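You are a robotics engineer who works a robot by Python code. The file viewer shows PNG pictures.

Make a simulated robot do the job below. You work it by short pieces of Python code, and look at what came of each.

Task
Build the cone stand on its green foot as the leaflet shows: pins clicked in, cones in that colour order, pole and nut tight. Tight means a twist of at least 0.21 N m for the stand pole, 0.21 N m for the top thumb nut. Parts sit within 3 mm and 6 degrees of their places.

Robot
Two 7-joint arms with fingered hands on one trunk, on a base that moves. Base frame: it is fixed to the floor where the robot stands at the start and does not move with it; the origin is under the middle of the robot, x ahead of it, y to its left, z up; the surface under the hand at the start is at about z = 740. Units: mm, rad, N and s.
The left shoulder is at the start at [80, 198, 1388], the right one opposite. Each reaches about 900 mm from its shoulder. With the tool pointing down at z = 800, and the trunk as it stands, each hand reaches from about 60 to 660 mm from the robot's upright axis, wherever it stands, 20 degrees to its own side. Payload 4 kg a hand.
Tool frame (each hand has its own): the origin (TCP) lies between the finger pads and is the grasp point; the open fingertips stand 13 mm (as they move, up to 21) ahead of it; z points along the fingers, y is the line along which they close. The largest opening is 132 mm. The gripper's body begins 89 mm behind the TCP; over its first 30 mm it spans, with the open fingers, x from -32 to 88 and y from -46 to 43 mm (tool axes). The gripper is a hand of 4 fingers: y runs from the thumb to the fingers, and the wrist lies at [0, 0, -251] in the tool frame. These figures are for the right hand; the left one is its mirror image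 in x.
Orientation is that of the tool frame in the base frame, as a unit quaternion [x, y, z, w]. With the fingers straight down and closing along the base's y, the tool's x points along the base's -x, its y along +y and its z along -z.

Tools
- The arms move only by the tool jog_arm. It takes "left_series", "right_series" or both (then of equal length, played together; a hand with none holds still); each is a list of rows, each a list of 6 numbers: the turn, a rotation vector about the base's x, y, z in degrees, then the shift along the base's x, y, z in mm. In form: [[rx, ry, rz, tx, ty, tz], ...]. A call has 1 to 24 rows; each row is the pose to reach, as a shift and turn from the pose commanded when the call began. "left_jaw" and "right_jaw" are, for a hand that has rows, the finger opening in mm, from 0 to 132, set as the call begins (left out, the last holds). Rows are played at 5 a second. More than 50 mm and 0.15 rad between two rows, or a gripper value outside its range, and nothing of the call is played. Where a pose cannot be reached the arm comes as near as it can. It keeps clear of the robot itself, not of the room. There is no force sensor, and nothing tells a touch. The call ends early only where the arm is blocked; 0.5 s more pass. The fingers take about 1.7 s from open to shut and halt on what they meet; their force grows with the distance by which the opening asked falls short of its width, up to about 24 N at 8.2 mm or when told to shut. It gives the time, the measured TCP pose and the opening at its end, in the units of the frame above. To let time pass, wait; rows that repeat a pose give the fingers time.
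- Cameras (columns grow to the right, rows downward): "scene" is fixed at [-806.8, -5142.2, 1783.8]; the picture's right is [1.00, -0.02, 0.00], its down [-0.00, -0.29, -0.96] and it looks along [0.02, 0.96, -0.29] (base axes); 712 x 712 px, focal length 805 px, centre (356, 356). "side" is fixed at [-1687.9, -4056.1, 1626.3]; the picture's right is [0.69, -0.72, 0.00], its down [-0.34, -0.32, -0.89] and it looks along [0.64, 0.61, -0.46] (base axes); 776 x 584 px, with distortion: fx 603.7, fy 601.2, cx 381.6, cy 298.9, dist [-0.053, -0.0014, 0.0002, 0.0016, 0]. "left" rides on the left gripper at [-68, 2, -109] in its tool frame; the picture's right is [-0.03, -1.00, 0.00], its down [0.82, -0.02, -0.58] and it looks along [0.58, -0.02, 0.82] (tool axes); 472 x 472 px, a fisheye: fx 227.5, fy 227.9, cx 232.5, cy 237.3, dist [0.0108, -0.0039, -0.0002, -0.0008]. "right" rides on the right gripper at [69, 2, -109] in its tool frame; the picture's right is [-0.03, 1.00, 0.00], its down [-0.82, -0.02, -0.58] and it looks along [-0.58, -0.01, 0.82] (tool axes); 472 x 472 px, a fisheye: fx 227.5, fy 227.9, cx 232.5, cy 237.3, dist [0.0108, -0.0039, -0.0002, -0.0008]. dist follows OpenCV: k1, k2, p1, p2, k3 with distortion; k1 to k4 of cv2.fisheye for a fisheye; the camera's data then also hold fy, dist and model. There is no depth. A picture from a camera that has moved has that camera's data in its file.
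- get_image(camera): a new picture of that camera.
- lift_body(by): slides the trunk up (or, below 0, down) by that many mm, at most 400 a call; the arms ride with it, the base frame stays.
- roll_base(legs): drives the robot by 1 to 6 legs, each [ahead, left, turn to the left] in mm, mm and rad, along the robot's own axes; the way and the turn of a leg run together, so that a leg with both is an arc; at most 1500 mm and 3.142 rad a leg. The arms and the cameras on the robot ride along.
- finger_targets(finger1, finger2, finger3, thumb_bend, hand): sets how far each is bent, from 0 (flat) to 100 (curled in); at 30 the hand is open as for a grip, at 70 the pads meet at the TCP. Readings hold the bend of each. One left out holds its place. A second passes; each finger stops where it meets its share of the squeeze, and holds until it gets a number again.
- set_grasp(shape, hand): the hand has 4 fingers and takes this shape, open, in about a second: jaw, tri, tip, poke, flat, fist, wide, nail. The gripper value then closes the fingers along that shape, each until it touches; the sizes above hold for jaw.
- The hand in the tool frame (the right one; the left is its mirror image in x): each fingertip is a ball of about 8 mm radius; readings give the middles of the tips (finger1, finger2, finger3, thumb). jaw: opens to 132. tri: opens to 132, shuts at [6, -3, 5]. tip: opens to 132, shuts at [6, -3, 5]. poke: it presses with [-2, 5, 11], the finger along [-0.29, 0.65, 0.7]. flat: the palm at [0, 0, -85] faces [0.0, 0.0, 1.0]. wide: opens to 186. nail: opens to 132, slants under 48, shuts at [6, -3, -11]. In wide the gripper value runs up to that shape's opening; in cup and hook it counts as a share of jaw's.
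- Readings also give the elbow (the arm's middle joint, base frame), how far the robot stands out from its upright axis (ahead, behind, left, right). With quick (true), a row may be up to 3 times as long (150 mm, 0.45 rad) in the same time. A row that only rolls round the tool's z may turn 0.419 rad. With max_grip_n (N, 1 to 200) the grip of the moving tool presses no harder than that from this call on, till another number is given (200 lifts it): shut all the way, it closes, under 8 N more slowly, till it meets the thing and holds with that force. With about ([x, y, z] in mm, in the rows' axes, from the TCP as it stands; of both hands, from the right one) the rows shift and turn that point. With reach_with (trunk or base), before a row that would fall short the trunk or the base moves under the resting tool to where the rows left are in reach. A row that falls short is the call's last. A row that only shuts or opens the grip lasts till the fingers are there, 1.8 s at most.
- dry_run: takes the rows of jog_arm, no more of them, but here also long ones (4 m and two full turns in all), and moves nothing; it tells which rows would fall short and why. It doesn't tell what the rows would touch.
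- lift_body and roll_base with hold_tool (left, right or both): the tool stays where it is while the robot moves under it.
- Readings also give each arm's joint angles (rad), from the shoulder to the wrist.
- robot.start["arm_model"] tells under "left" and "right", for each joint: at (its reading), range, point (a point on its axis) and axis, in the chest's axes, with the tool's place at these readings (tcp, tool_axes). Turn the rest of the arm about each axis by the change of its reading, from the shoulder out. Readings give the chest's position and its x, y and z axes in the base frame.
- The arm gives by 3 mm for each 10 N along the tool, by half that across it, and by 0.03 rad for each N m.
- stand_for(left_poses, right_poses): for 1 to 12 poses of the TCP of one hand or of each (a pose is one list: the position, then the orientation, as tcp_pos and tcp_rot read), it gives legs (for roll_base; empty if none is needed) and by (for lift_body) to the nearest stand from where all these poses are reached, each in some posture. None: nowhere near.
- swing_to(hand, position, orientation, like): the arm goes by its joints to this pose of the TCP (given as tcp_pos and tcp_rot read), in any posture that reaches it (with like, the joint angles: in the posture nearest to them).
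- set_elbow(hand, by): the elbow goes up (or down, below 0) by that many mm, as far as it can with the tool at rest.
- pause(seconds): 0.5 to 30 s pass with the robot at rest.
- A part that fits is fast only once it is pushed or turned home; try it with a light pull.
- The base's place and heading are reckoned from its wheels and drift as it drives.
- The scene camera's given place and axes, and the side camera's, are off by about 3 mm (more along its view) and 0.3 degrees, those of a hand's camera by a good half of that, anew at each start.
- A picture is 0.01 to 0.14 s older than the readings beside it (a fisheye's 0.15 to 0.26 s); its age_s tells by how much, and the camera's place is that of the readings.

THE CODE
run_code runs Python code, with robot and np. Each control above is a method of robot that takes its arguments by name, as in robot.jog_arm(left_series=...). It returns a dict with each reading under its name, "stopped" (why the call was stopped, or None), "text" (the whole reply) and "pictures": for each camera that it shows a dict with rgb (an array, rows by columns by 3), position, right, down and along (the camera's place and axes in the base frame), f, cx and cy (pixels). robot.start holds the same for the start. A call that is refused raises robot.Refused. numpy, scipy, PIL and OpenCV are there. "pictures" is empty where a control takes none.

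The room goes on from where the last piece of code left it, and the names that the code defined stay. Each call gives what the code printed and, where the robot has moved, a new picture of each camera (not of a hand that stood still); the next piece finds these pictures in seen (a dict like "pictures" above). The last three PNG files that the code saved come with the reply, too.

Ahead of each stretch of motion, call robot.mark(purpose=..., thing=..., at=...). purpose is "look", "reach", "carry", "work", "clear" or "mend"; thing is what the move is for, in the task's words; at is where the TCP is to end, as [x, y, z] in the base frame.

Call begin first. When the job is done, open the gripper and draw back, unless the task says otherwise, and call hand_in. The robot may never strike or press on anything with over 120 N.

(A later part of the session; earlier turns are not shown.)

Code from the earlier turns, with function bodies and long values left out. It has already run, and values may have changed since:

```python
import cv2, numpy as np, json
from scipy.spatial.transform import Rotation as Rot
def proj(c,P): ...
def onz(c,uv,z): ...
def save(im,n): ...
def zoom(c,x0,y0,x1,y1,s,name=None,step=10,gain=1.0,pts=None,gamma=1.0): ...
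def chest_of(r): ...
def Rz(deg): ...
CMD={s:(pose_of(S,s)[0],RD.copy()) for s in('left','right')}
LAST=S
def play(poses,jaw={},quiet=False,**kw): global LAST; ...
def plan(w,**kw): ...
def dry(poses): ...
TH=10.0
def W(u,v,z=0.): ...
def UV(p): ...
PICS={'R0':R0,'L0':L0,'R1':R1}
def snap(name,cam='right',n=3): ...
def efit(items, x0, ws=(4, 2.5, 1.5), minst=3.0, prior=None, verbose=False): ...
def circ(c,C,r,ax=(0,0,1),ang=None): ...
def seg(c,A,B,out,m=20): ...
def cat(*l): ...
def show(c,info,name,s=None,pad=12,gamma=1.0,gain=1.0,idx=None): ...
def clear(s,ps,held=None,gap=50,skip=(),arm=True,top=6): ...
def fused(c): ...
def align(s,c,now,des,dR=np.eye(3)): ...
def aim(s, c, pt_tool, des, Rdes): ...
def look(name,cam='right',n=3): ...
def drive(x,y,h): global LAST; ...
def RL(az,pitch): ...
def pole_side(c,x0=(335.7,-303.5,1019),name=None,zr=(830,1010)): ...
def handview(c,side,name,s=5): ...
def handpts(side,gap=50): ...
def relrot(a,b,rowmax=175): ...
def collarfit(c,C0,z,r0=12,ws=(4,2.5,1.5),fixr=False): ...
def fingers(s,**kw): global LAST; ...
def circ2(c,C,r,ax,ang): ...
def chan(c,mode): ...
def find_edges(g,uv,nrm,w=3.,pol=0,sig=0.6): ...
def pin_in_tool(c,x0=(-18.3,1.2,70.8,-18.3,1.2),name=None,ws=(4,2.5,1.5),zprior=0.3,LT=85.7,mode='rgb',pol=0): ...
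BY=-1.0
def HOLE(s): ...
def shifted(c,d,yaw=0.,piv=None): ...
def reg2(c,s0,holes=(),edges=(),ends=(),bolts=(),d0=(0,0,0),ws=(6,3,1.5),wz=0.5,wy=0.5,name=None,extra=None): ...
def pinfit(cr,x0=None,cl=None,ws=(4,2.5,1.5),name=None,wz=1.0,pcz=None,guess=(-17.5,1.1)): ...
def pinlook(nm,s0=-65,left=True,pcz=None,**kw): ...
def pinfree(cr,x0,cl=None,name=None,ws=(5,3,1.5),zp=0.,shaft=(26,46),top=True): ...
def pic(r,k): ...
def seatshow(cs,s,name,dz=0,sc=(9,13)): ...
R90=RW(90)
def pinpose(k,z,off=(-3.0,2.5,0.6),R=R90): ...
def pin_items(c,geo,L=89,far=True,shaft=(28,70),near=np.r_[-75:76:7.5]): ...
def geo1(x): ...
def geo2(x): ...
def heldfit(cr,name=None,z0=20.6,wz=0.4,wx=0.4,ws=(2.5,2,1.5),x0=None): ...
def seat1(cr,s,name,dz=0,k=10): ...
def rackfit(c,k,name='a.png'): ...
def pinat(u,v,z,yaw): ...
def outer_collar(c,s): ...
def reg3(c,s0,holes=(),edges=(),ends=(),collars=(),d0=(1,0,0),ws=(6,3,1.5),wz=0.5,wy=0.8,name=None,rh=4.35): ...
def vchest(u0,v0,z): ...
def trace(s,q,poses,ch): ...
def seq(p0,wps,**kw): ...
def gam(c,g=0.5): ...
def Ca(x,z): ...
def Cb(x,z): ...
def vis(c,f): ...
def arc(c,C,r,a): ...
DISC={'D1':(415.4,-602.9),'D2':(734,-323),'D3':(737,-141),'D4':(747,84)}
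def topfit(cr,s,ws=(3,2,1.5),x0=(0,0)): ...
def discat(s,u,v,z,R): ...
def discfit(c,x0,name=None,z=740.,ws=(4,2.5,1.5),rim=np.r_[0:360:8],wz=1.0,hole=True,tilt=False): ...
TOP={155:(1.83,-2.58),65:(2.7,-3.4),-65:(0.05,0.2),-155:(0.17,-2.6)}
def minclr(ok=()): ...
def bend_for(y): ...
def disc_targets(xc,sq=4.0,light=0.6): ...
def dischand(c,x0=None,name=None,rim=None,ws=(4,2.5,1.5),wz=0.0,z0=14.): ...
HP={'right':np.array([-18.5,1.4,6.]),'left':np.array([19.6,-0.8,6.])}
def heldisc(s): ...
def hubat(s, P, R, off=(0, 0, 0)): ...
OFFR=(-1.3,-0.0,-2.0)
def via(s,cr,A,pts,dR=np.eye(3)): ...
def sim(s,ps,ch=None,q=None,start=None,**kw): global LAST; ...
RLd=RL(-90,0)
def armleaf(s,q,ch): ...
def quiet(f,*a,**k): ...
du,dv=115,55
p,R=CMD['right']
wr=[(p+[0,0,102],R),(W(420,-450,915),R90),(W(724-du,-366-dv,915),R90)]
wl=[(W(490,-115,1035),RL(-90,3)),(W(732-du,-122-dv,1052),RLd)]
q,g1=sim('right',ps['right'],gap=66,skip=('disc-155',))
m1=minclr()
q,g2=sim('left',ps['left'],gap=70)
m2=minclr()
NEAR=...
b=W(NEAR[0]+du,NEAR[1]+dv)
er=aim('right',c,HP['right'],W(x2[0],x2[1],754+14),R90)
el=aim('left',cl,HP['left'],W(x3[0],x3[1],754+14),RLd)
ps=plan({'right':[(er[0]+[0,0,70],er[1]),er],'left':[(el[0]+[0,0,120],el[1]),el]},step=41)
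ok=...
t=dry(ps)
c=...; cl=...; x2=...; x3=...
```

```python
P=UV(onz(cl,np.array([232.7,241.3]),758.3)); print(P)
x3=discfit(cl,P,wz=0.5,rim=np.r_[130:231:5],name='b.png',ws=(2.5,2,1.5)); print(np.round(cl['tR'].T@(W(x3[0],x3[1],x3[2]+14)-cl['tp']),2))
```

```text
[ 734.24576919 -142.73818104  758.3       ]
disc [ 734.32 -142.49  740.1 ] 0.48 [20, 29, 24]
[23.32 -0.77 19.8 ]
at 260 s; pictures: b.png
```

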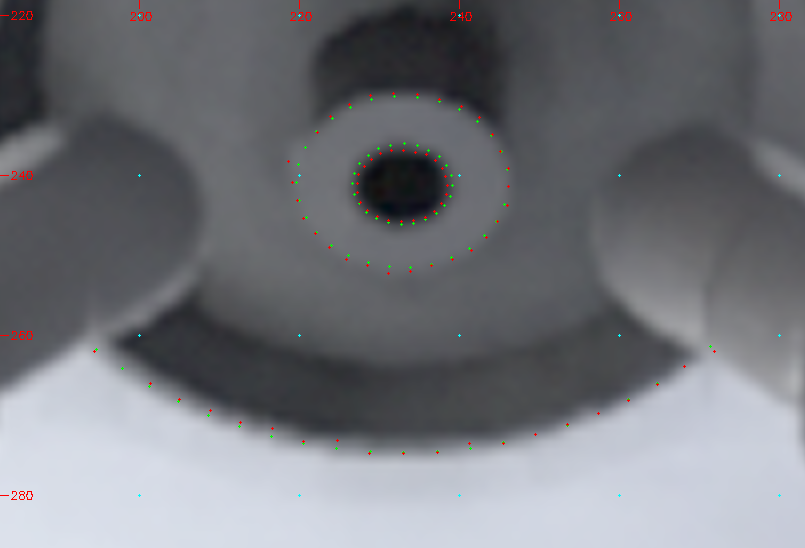

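```python
tr=align('right',c,c['tp']+c['tR']@HP['right'],W(x2[0],x2[1],x2[2]+13.8),R90@c['tR'].T)
tl=align('left',cl,cl['tp']+cl['tR']@HP['left'],W(x3[0],x3[1],x3[2]+14.0),RLd@cl['tR'].T)
ps=plan({'right':[tr],'left':[tl]},step=8); r=play(ps)
c=look('Rd2b'); cl=fused(snap('Ld3b','left'))
RIMH=np.r_[-36:37:6,135:226:6]
A,d,xr=dischand(c,x0=[-18.5,1.4,20,0,0],rim=RIMH,name='a.png'); A,d,xl=dischand(cl,x0=[19.6,-0.8,20,0,0],rim=np.r_[135:226:5],name='b.png',ws=(3,2,1.5),wz=0.3,z0=20)
print(np.round(UV(cl['tp']),1),np.round(UV(c['tp']),1),armleaf('left',np.array(LAST['left_joint angles']),chest_of(LAST)))
```

```text
t 262.3 stopped None {}
right p [ 774.4 -207.1  759.8] err [ 0.9 -1.5  1.4] rot err deg [ 0.1   0.08 -0.24] gap 67.5 q [-0.227, 0.571, 0.049, 0.546, 2.758, 1.368, -0.162] elbow [524.2, -312.7, 1164.8]
left p [742.6   8.2 760. ] err [ 1.7 -2.2 -1.2] rot err deg [-0.09 -0.02  0.35] gap 66.3 q [-0.141, 0.581, -0.021, 0.634, 2.738, 1.407, -0.255] elbow [468.0, -2.5, 1160.5]
chest [216.5, -214.8, 1422.7] base [213.7, -215.5, 0.176]
disc in tool [-16.83, -0.21, 19.86, -0.52, -0.08] rms 0.31 [29, 28, 24, 16]
disc in tool [18.0, -0.61, 19.55, 0.67, 0.25] rms 0.44 [17, 30, 24, 19]
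[ 733.3 -121.3  760.8] [ 727.  -338.4  760. ] 14.529112873358102
at 263 s; pictures: scene, right, left, side, a.png, b.png
```

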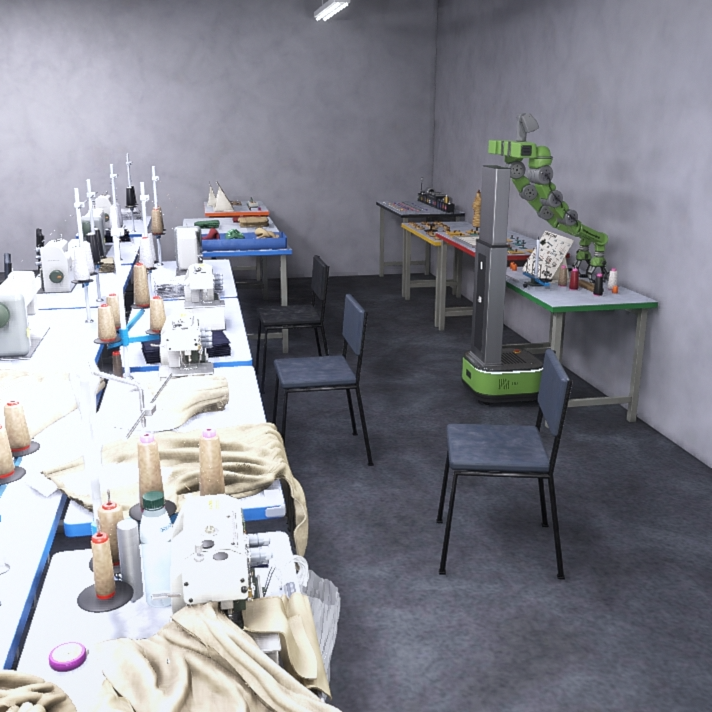

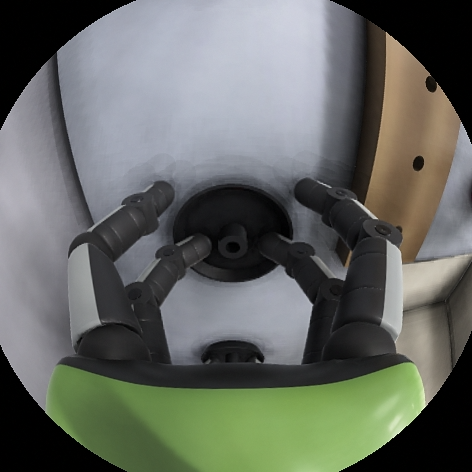

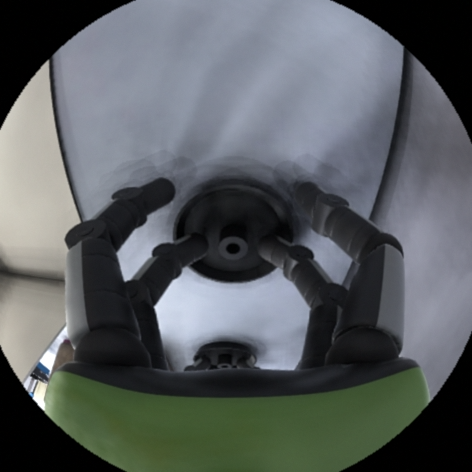

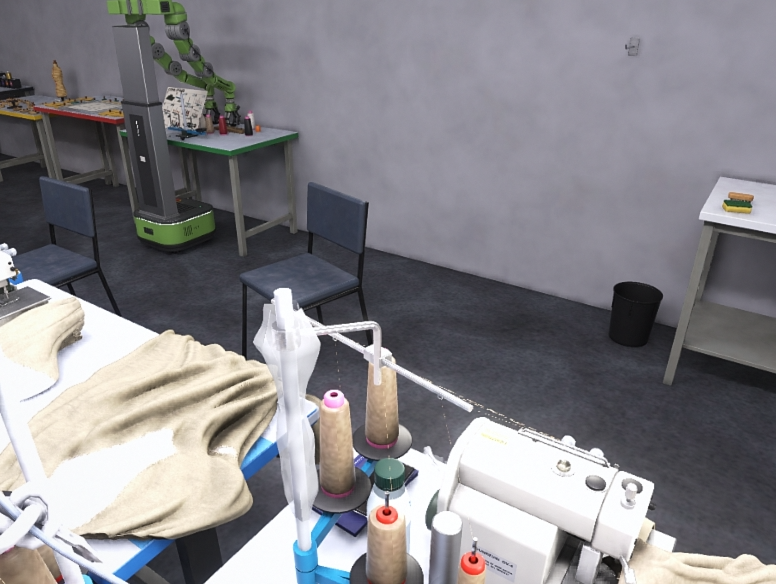

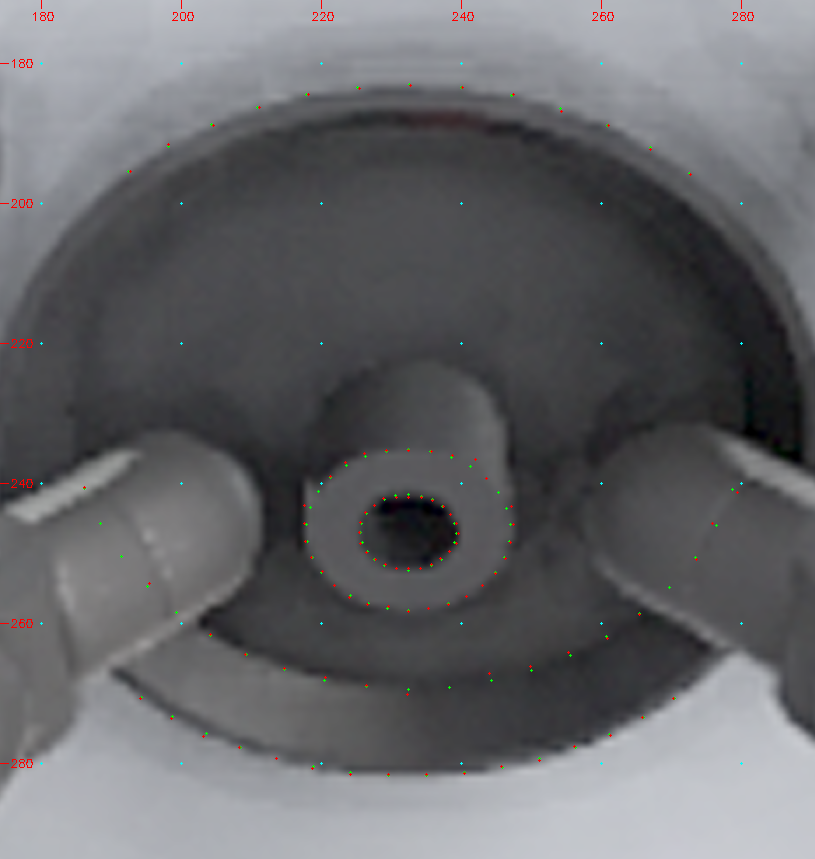

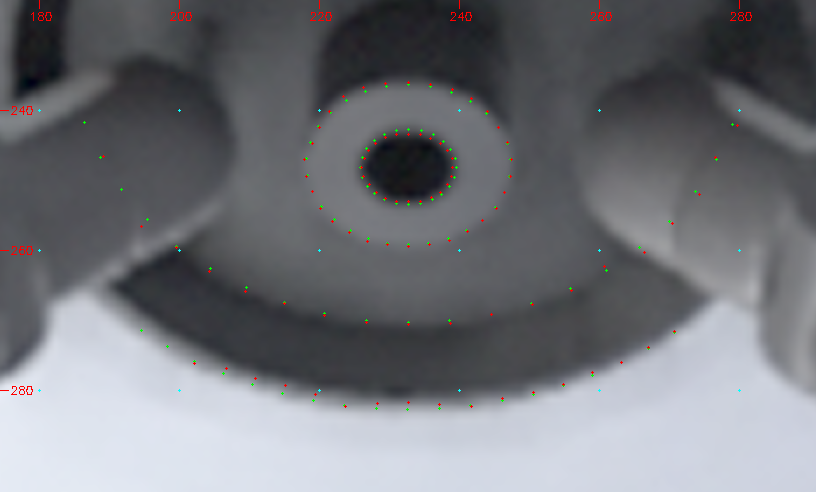

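```python
ps={'right':[(CMD['right'][0]+CMD['right'][1]@np.array([1.4,-1.2,0.2]),CMD['right'][1])],'left':[(CMD['left'][0]+CMD['left'][1]@np.array([-1.4,0.1,0]),CMD['left'][1])]}
r=play(ps)
fingers('right',finger2=67.3,finger3=67.3); fingers('left',finger2=67.3,finger3=67.3)
c=fused(snap('Rd2c')); cl=fused(snap('Ld3c','left'))
A,d,xr=dischand(c,x0=[-18.4,1.2,20,0,0],rim=RIMH,name='a.png'); A,d,xl=dischand(cl,x0=[19.4,-0.8,20,0,0],rim=np.r_[135:226:5],name='b.png',ws=(3,2,1.5),wz=0.3,z0=20)
```

```text
t 263.4 stopped None {}
right p [ 775.6 -208.7  760.5] err [ 0.6 -2.   2.3] rot err deg [ 0.01  0.16 -0.4 ] gap 67.5 q [-0.222, 0.583, 0.042, 0.536, 2.761, 1.361, -0.164] elbow [526.3, -311.5, 1167.8]
left p [742.5   8.8 759.7] err [ 1.9 -3.  -1.5] rot err deg [-0.09 -0.02  0.35] gap 66.2 q [-0.138, 0.585, -0.023, 0.632, 2.74, 1.405, -0.258] elbow [468.0, 2.1, 1158.9]
chest [216.9, -214.7, 1422.7] base [213.7, -215.5, 0.176]
t 264.5 tips [[18.0, 40.8, 4.8], [-17.7, 14.2, 6.2], [-17.7, -14.1, 6.5], [18.5, -41.1, 5.4]] [50.0, 66.0, 66.0, 50.0] None
t 265.8 tips [[-18.1, 40.8, 5.2], [17.7, 13.6, 6.3], [18.0, -13.6, 6.4], [-17.5, -41.6, 5.1]] [50.0, 66.0, 66.0, 50.0] None
disc in tool [-18.88, 0.2, 19.31, -0.4, 1.41] rms 0.38 [28, 23, 24, 12]
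disc in tool [20.81, -1.69, 21.15, 0.35, 0.79] rms 0.48 [19, 27, 24, 15]
at 266 s; pictures: scene, side, a.png, b.png
```

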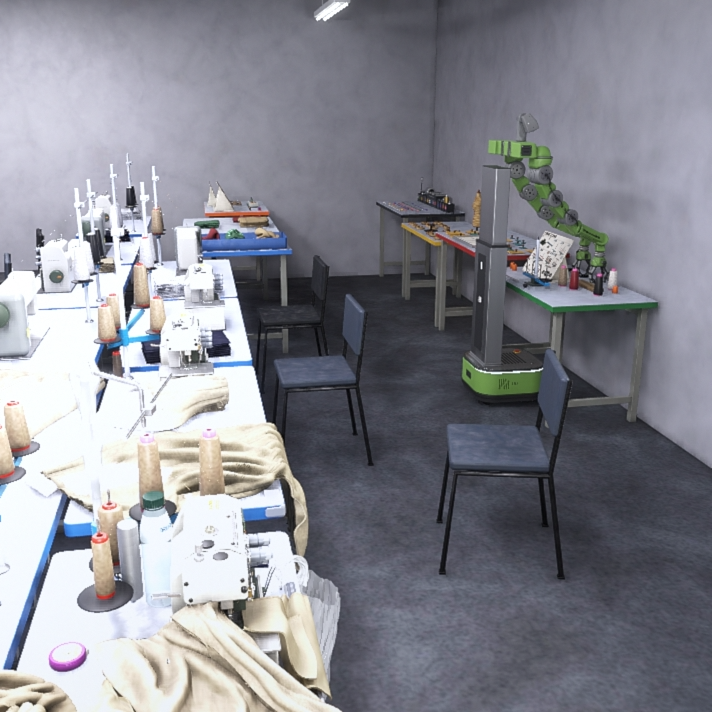

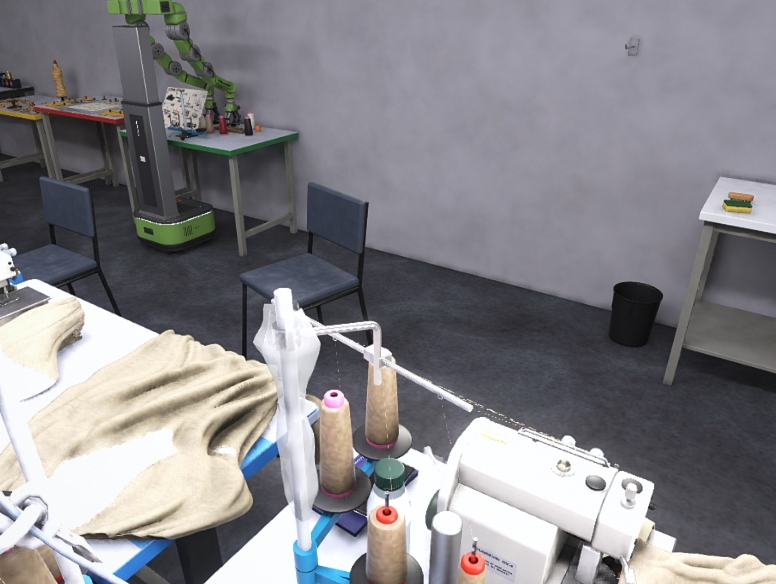

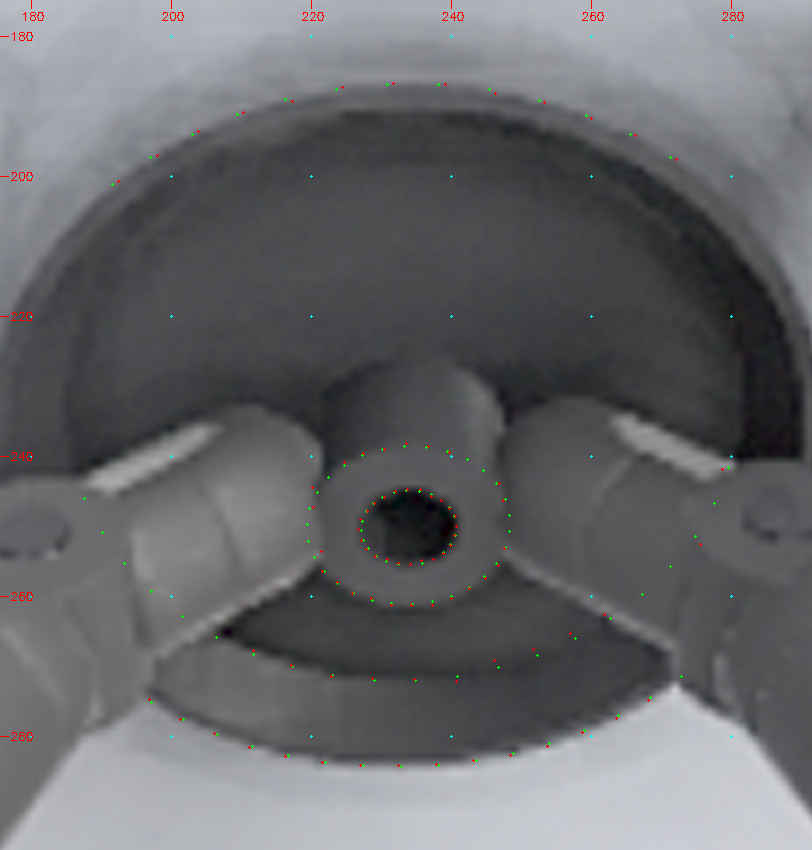

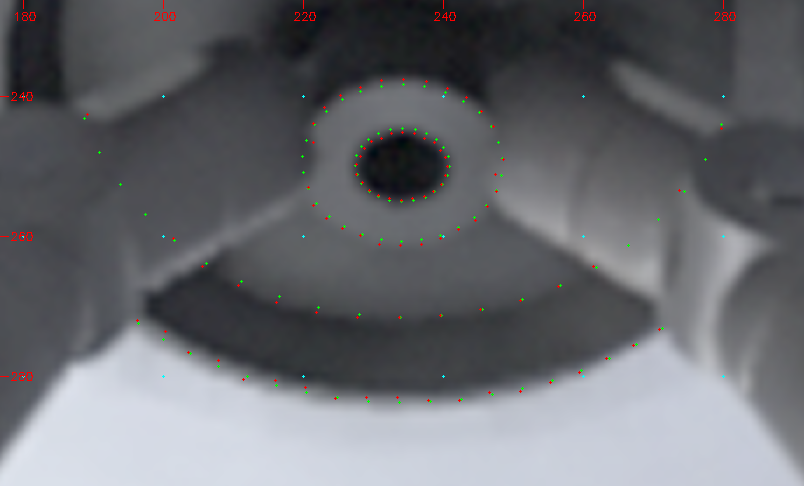

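```python
pr,Rr=CMD['right']; pl,Rl=CMD['left']
ps=plan({'right':[(pr+[0,0,50],Rr),(W(718,-362,918),R90)],'left':[(pl+[0,0,200],Rl),(W(716,-124,1057),RLd)]},step=42)
ok=True
for s in ps:
    q,g=sim(s,ps[s],held=heldisc(s),gap=66); ok&=g>3 and minclr(('table',))>10
t=dry(ps); print(t[:30])
if ok and t.startswith('every'):
    robot.mark(purpose='carry',thing='two black discs to the inner pins',at=[float(x) for x in hubat('right',HOLE(-65)+[0,0,8],R90)[0]])
    r=play(ps); c=fused(snap('Rd2d')); cl=fused(snap('Ld3d','left'))
    A,d,xr=dischand(c,x0=xr,rim=RIMH); A,d,xl=dischand(cl,x0=xl,rim=np.r_[-36:37:6,135:226:5],name='b.png',ws=(3,2,1.5),wz=0.3,z0=20)
    for s in('right','left'):
        e=CMD[s]; clear(s,[(e[0]+W(-118,-56,0)*k,e[1]) for k in np.linspace(0.1,1,10)],held=heldisc(s),gap=66,arm=False)
```

```text
right body gap [167, 154, 145, 136, 129, 123, 117, 112, 110]
rows 9 clear: [('held/table', 2, 0), ('hand/table', 9, 0), ('hand/rack2', 24, 0), ('held/rack2', 41, 1), ('arm/leaf', 46, 0), ('hand/wall', 50, 0)]
qmin [-0.23  0.14  0.09  0.58  2.41  1.42 -0.56  0.  ] qmax [-0.18  0.53  0.62  0.96  2.74  2.13 -0.19  0.03] end [-0.18  0.14  0.62  0.96  2.41  2.13 -0.56  0.  ]
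left body gap [167, 151, 140, 133, 127, 121, 112, 103, 100]
rows 9 clear: [('held/table', 8, 0), ('hand/table', 15, 0), ('arm/leaf', 20, 0), ('hand/wall', 46, 0), ('hand/leaf', 68, 6), ('arm/wall', 76, 0)]
qmin [-0.15  0.07  0.06  0.74  1.98  1.54 -1.01  0.01] qmax [-0.13  0.49  1.02  1.07  2.69  2.71 -0.32  0.03] end [-0.15  0.07  1.02  0.93  1.98  2.71 -1.01  0.01]
every row is in reach
left fin
t 268.1 stopped None {}
right p [ 770.8 -233.9  920.8] err [ 0.8 -2.1  2.8] rot err deg [-0.01  0.16 -0.18] gap 67.5 q [-0.18, 0.145, 0.616, 0.97, 2.396, 2.149, -0.565] elbow [480.8, -339.8, 1160.4]
left p [ 7.308e+02 -8.000e-01  1.055e+03] err [ 4.1 -3.  -2. ] rot err deg [ 0.01 -0.16  0.07] gap 66.3 q [-0.159, 0.096, 0.953, 0.99, 1.941, 2.758, -1.037] elbow [435.9, -4.4, 1201.4]
chest [216.1, -215.0, 1422.7] base [213.7, -215.5, 0.176]
disc in tool [-19.35, 0.39, 19.88, 0.02, 1.8] rms 0.43 [28, 27, 24, 16]
disc in tool [19.86, -0.44, 19.97, 1.16, 1.35] rms 0.52 [31, 26, 24, 14]
rows 10 clear: [('hand/red', 52, 9), ('hand/tan', 61, 9), ('held/tan', 61, 9), ('hand/wall', 63, 0), ('held/red', 65, 9), ('hand/leaf', 68, 3)]
rows 10 clear: [('held/leaf', 29, 9), ('hand/leaf', 35, 7), ('hand/wall', 65, 0), ('held/wall', 98, 0), ('hand/pole', 214, 9), ('held/tan', 223, 9)]
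at 268 s; pictures: scene, right, left, side, b.png
```

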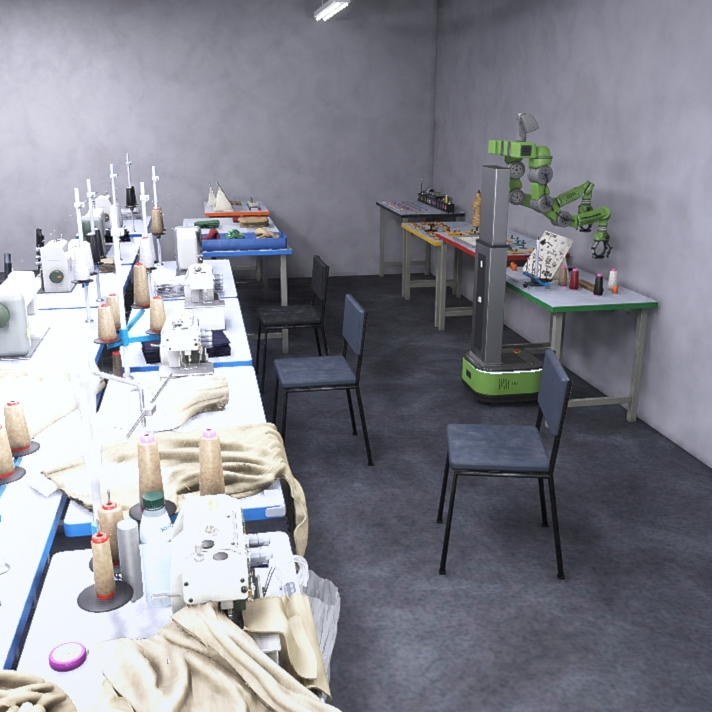

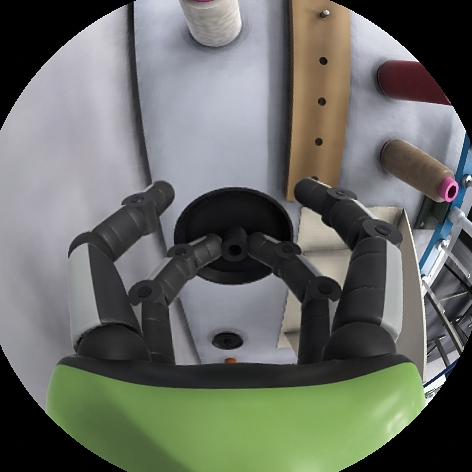

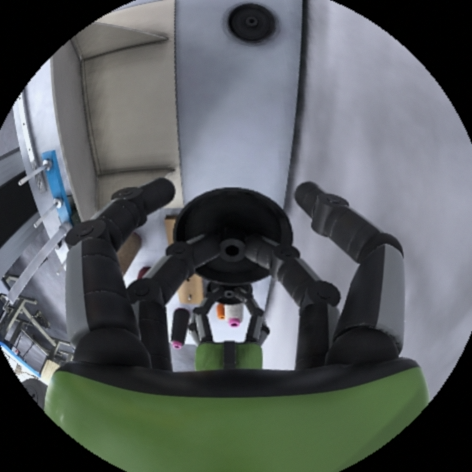

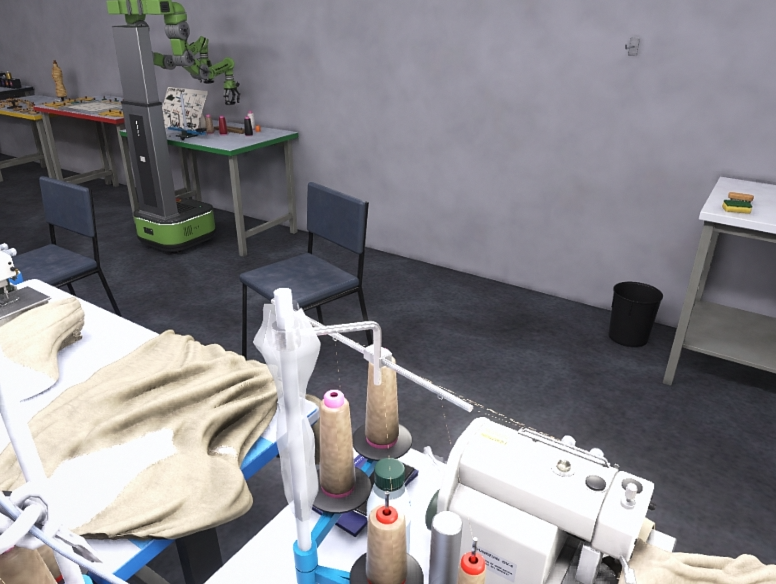

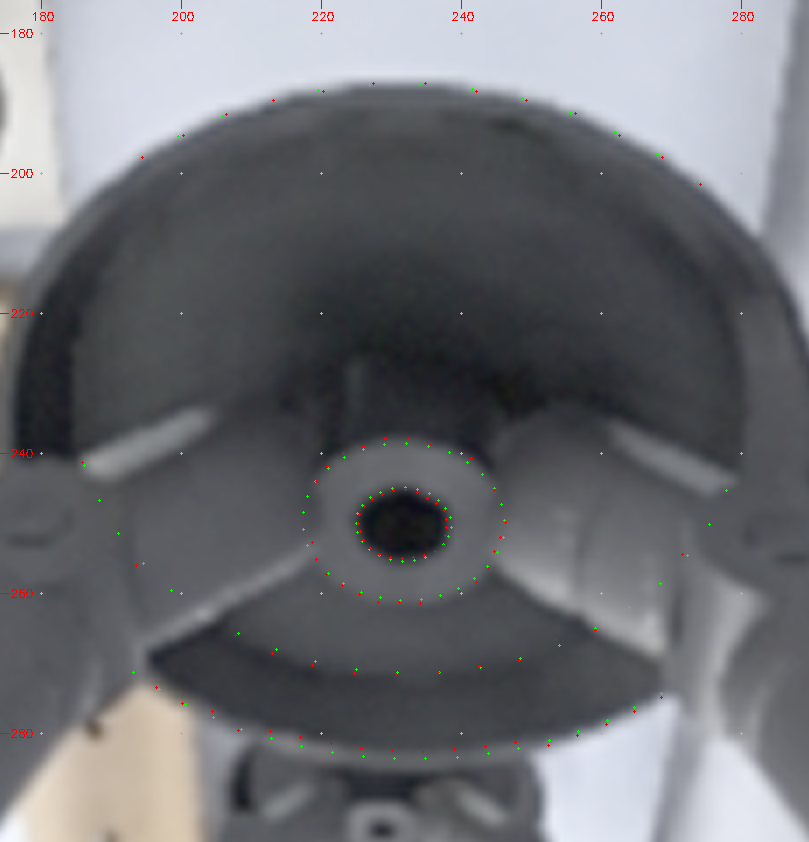

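```python
b=W(*NEAR); r=drive(b[0],b[1],np.radians(TH))
OFFL=(-2.5,2.0,2.0)
def topP(s,dz=0): return HOLE(s)+W(*TOP[s],95.4+dz)
er=hubat('right',topP(-65,13),R90,OFFR); el=hubat('left',topP(65,13),RLd,OFFL)
ps=plan({'right':[(W(440,-400,918),R90),(er[0]+W(25,-3,3),R90),er],'left':[(W(490,-195,1045),RLd),(W(410,-212,945),RLd),(el[0]+W(15,3,6),RLd),el]},step=41,rnd=25)
ok=True
for s in ps:
    q,g=sim(s,ps[s],held=heldisc(s),gap=66); ok&=g>3 and minclr()>7
t=dry(ps); print(t[:30],ok)
if ok and t.startswith('every'):
    r=play(ps); c=look('Rd2e'); cl=fused(snap('Ld3e','left'))
    save(cv2.resize(c['rgb'],None,fx=2,fy=2,interpolation=cv2.INTER_CUBIC),'a.png'); save(cv2.resize(cl['rgb'],None,fx=2,fy=2,interpolation=cv2.INTER_CUBIC),'b.png')
```

```text
t 270.0 stopped None {}
left p [ 621.2  -76.  1056.2] err [ 5.1 -3.2 -1.5] rot err deg [ 0.18 -0.15  0.1 ] gap 66.3 q [-0.159, 0.099, 0.949, 0.986, 1.941, 2.756, -1.037] elbow [330.5, -80.4, 1203.3]
right p [ 663.1 -308.6  921.1] err [ 3.9 -1.7  2.4] rot err deg [ 0.    0.   -0.15] gap 67.5 q [-0.18, 0.147, 0.614, 0.97, 2.395, 2.149, -0.565] elbow [376.2, -414.5, 1158.0]
chest [105.4, -289.8, 1423.4] base [110.0, -288.2, 0.17]
chest UV [  53.5 -303.7 1423.4]
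right body gap [98, 77, 60, 51, 52, 58, 64, 72, 75]
rows 9 clear: [('held/p-65', 10, 8), ('held/pole', 14, 8), ('hand/p-65', 21, 7), ('hand/pole', 21, 8), ('held/tan', 29, 5), ('hand/tan', 35, 5)]
qmin [-0.52 -0.73  0.64  1.03  2.3   2.17 -0.58  0.01] qmax [-0.19  0.07  0.81  1.77  2.38  2.3  -0.28  0.01] end [-0.52 -0.73  0.75  1.77  2.34  2.24 -0.28  0.01]
left body gap [86, 59, 45, 47, 52, 57, 63, 70, 74]
rows 9 clear: [('held/p65', 14, 8), ('held/pole', 16, 8), ('hand/pole', 24, 8), ('held/leaf', 26, 1), ('hand/leaf', 31, 1), ('hand/p65', 34, 7)]
qmin [-0.51 -0.63  0.57  1.02  1.85  2.34 -1.07  0.01] qmax [-0.17 -0.01  1.21  1.9   2.28  2.86 -0.36  0.04] end [-0.51 -0.63  0.57  1.9   2.28  2.34 -0.36  0.01]
every row is in reach
left fin True
t 272.8 stopped None {}
right p [ 399.3 -321.7  913.3] err [4.9 0.1 3.1] rot err deg [-0.09  0.07 -0.18] gap 67.5 q [-0.515, -0.735, 0.763, 1.766, 2.33, 2.255, -0.297] elbow [162.2, -515.6, 1133.0]
left p [ 374.1 -158.6  912.1] err [ 7.1 -1.  -2.1] rot err deg [ 0.09 -0.07  0.07] gap 66.3 q [-0.51, -0.572, 0.499, 1.929, 2.262, 2.354, -0.365] elbow [86.1, -59.5, 1113.1]
chest [106.0, -289.0, 1423.1] base [110.4, -288.0, 0.17]
at 273 s; pictures: scene, right, left, side, a.png, b.png
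```

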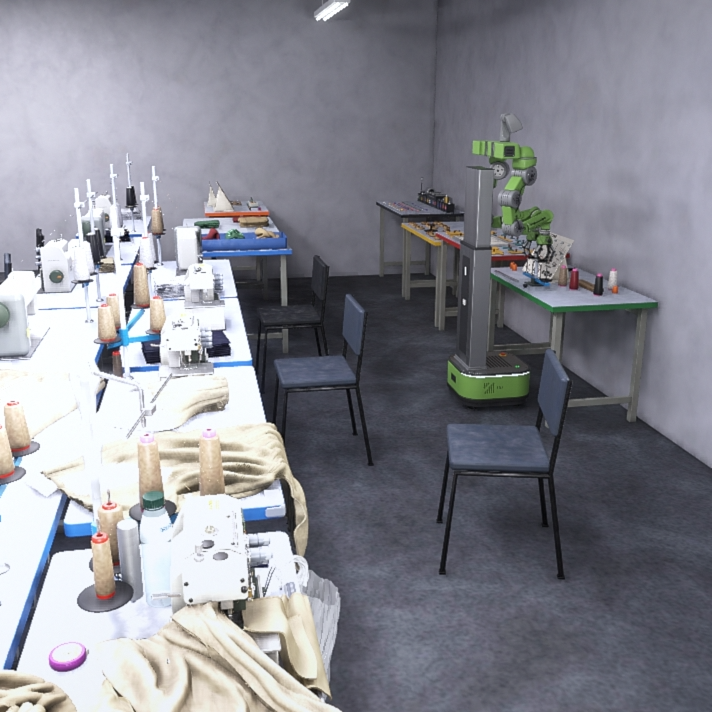

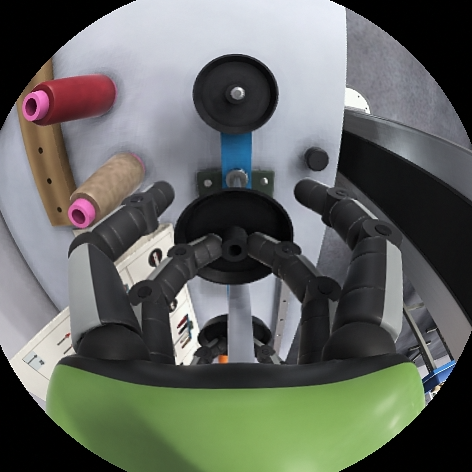

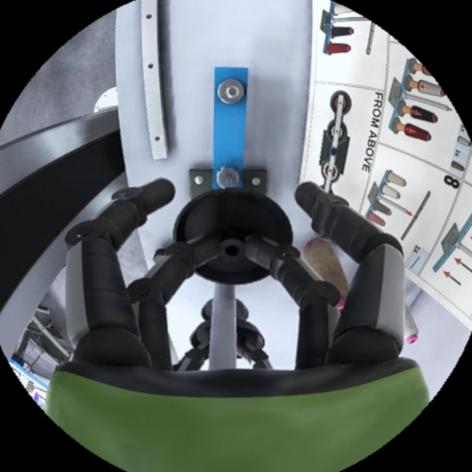

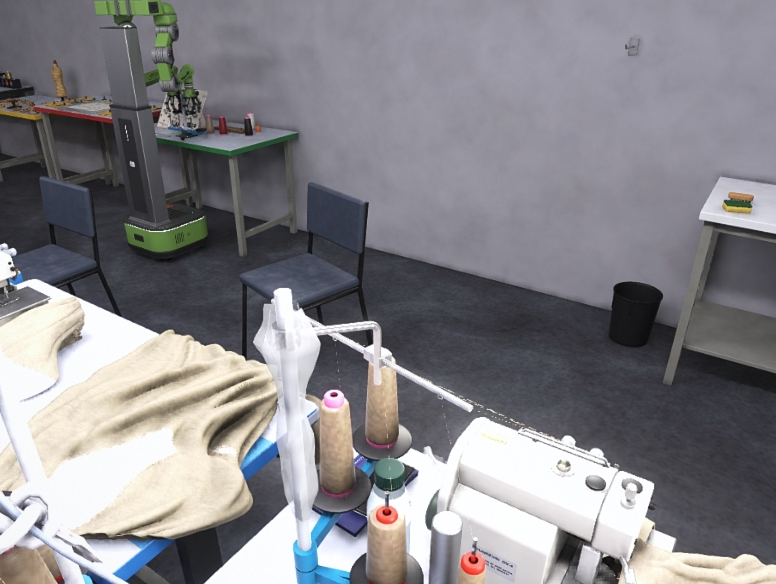

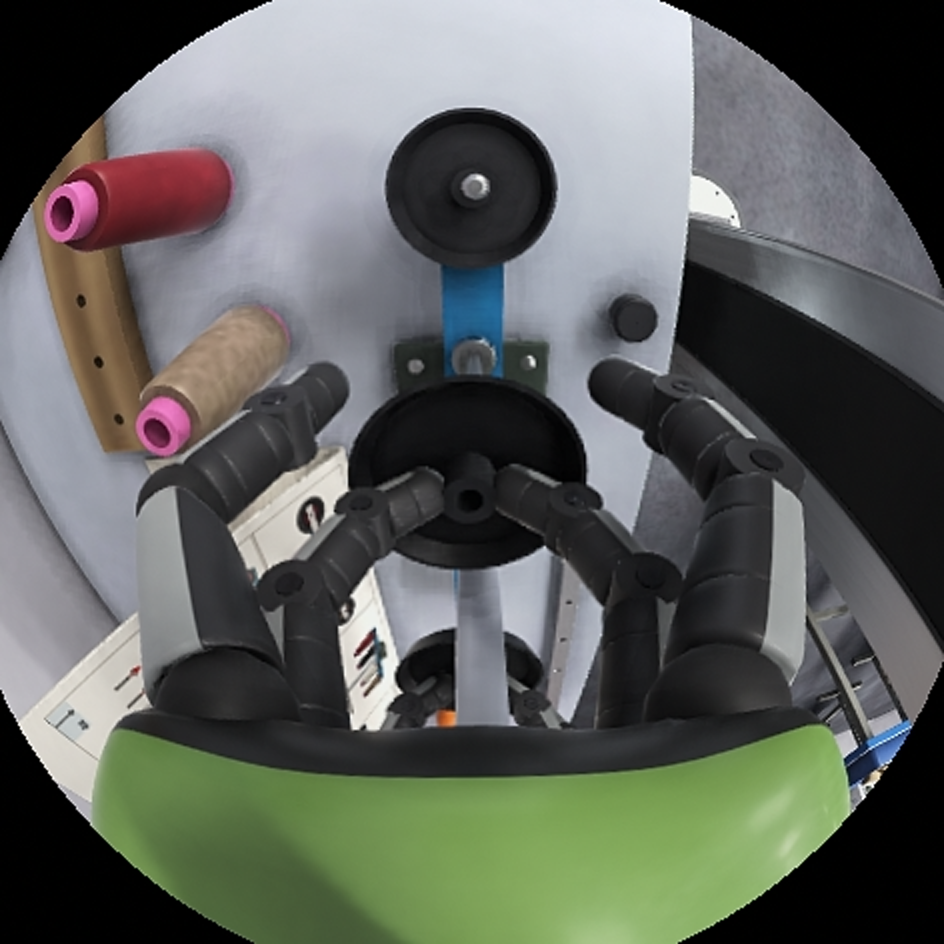

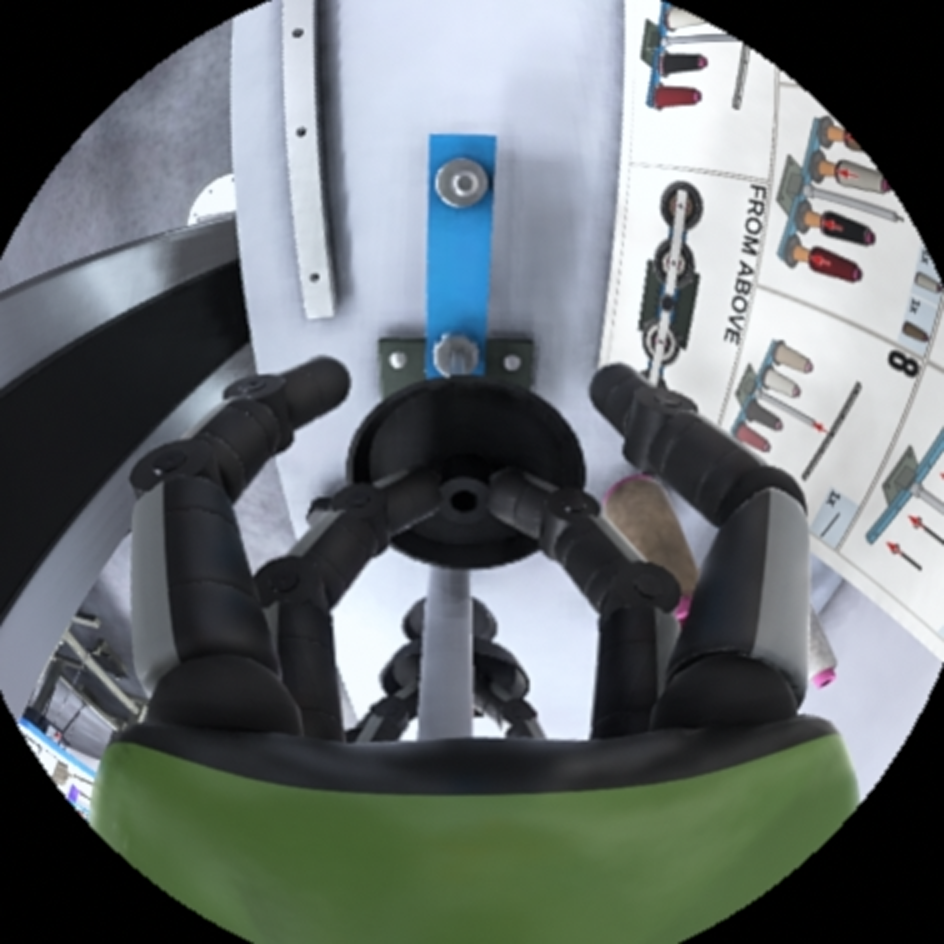

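```python
def reg4(c,s0,edges=(),ends=(),collars=(),discs=(),bolts=(),tops=(),d0=(2,0,0),ws=(6,3,1.5),wz=1.0,wy=1.0,wt=6.0,name=None,discarc=np.r_[0:360:8],extra=None):
    # camera pose correction: x[:3] shift of the scene, x[3] yaw, x[4:6] camera tilt (deg, about u and v through the camera)
    piv=HOLE(s0); dd=Rz(TH+BY)@[0,1,0]; ll=Rz(TH+BY)@[1,0,0]; o=HOLE(0); g=gam(c,0.6)
    def cam(x):
        e=dict(c); Q=Rot.from_rotvec(np.radians(W(x[4],x[5],0))).as_matrix()
        for k in('right','down','along'): e[k]=Q@c[k]
        return shifted(e,x[:3],x[3],piv)
    cp=c['position']-W(*d0)-o
    def ge(x):
        q=cam(x); out=[]
        for a,b,sg in edges:
            dz=np.array([0,0,-14.]) if sg*(cp@ll)>16 else np.zeros(3); out.append(seg(q,o+a*dd+sg*16*ll+dz,o+b*dd+sg*16*ll+dz,sg*ll,max(4,int(abs(b-a)/3))))
        for e in ends:
            dz=np.array([0,0,-14.]) if e*(cp@dd)>180 else np.zeros(3); out.append(seg(q,o+e*180*dd-12*ll+dz,o+e*180*dd+12*ll+dz,e*dd,10))
        return cat(*out)
    it=[]
    if len(edges) or len(ends): it.append((c,ge,(-1,0,1),-1))
    for s,a,h in collars: it.append((c,(lambda s,a,h:lambda x:circ2(cam(x),HOLE(s)+[0,0,h],12,[0,0,1],a))(s,a,h),(-1,0,1),1))
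    for s in discs: it.append((g,(lambda s:lambda x:circ2(cam(x),HOLE(s)+[0,0,19.0],38.9,[0,0,1],discarc))(s),None,1))
    if len(bolts): it.append((c,lambda x:cat(*[circ(cam(x),o+W(a*36,b*46,-35.5),4.9,ang=np.arange(0,360,30)) for a,b in bolts]),None,-1))
    if extra: it+=extra(cam)
    def pr(x):
        r_=[0.02*(x[0]-d0[0]),0.02*(x[1]-d0[1]),wz*(x[2]-d0[2]),wy*(x[3]-0.15),wt*x[4],wt*x[5]]
        for s,m in tops: r_+=list(2.5*(proj(cam(x),topP(s))-m))
        return r_
    x,i=efit(it,list(d0)+[0.15,0,0],ws=ws,prior=pr,minst=2.5); print('reg',c['side'],np.round(x,2).tolist(),'rms',round(i['rms'],2),i['n'])
    if name: show(c,i,name,pad=12)
    return cam(x)
NEARARC=np.r_[-80:81:10]
cr=reg4(c,-65,edges=((-108,-80,1),(-108,-80,-1)),collars=((-65,NEARARC,0),),discs=(-155,),bolts=((1,-1),(-1,-1)),d0=(3,0,0),name='a.png',discarc=np.r_[0:360:8])
clr=reg4(cl,65,edges=((82,175,1),(82,175,-1)),ends=(1,),collars=((65,NEARARC,0),(155,np.r_[0:360:15],7)),bolts=((1,1),(-1,1)),d0=(3,0,0),name='b.png')
m1=proj(cr,HOLE(-155)+[0,0,95.4]); m2=proj(clr,topP(155)); print(m1,m2)
save(np.hstack([zoom(cr,m1[0]-12,m1[1]-12,m1[0]+12,m1[1]+12,22,step=5,pts=[m1])[:525],zoom(clr,m2[0]-12,m2[1]-12,m2[0]+12,m2[1]+12,22,step=5,pts=[m2])[:525]]),'c.png')
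Ar,dr,xr=dischand(cr,x0=xr,rim=RIMH); Al,dl_,xl=dischand(clr,x0=xl,rim=RIMH,ws=(3,2,1.5),wz=0.3,z0=20)
print('right',np.round(UV(Ar-topP(-65)),2),np.round(np.degrees(UV(dr)[:2]),2),'left',np.round(UV(Al-topP(65)),2),np.round(np.degrees(UV(dl_)[:2]),2))
```

```text
reg right [1.22, -0.23, 0.33, 0.47, -0.03, -0.1] rms 0.29 [18, 14, 42, 24]
reg left [1.84, -1.03, 1.22, 0.47, 0.01, -0.13] rms 0.32 [72, 14, 24, 24]
[236.64821992  91.94115147] [232.56314642  91.55161228]
disc in tool [-24.68, 0.25, 25.62, 1.99, 2.23] rms 0.47 [28, 25, 24, 14]
disc in tool [20.14, -0.2, 20.16, 0.42, 1.13] rms 0.44 [27, 24, 24, 16]
right [3.79 5.77 7.59] [-2.29 -1.81] left [ 2.01 -0.15 10.95] [-1.35 -0.44]
at 273 s; pictures: a.png, b.png, c.png
```

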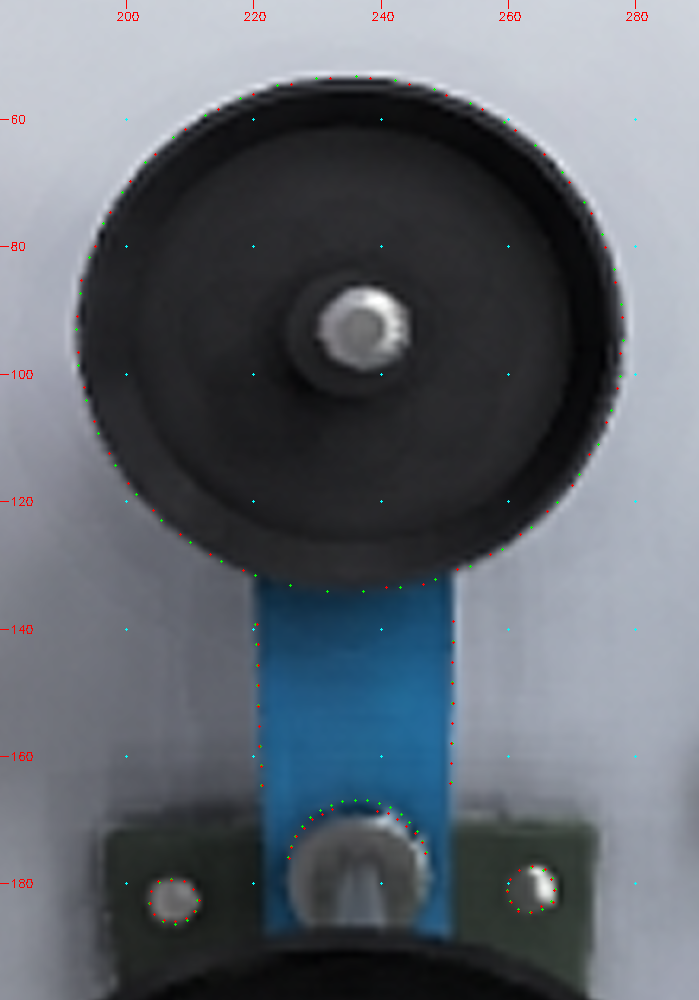

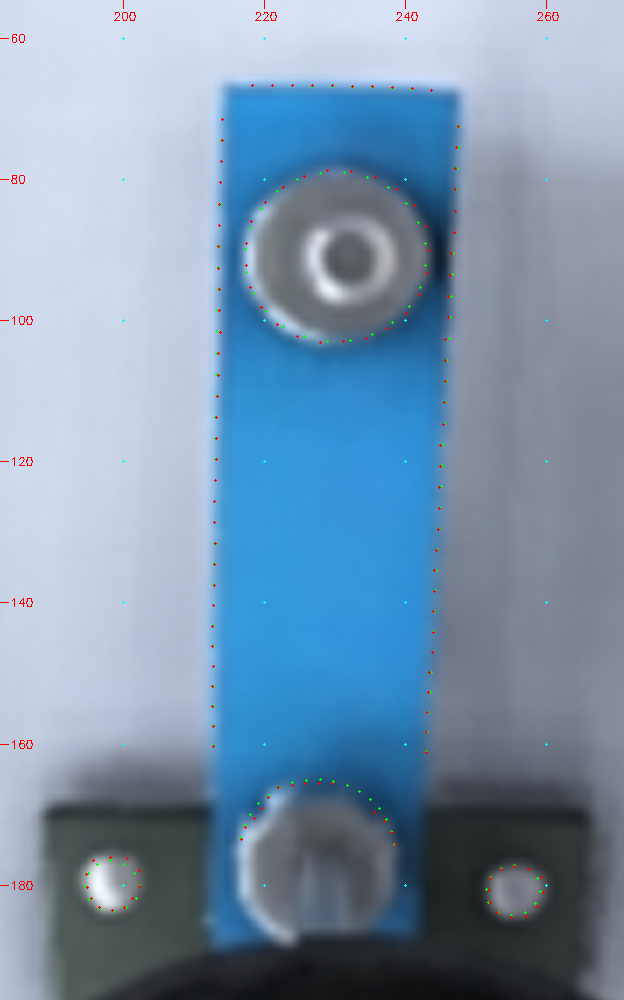

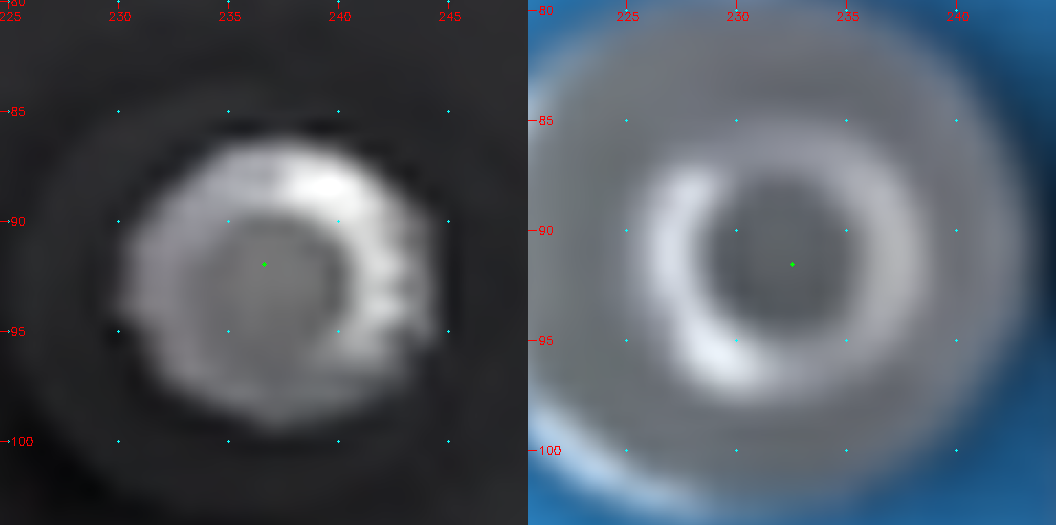

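```python
save(np.hstack([zoom(PICS[k],170,175,300,292,4.8,gamma=0.45) for k in('Rd2d','Rd2e')]),'b.png')
Ar,dr,xr=dischand(cr,x0=[-20,0.4,20,2,2],rim=np.r_[-70:-44:5,-14:15:4,45:71:5,135:226:6],name='a.png',ws=(3,2,1.5))
```

```text
disc in tool [-19.16, 0.39, 19.61, -0.04, 1.45] rms 0.43 [33, 23, 24, 17]
at 273 s; pictures: b.png, a.png
```

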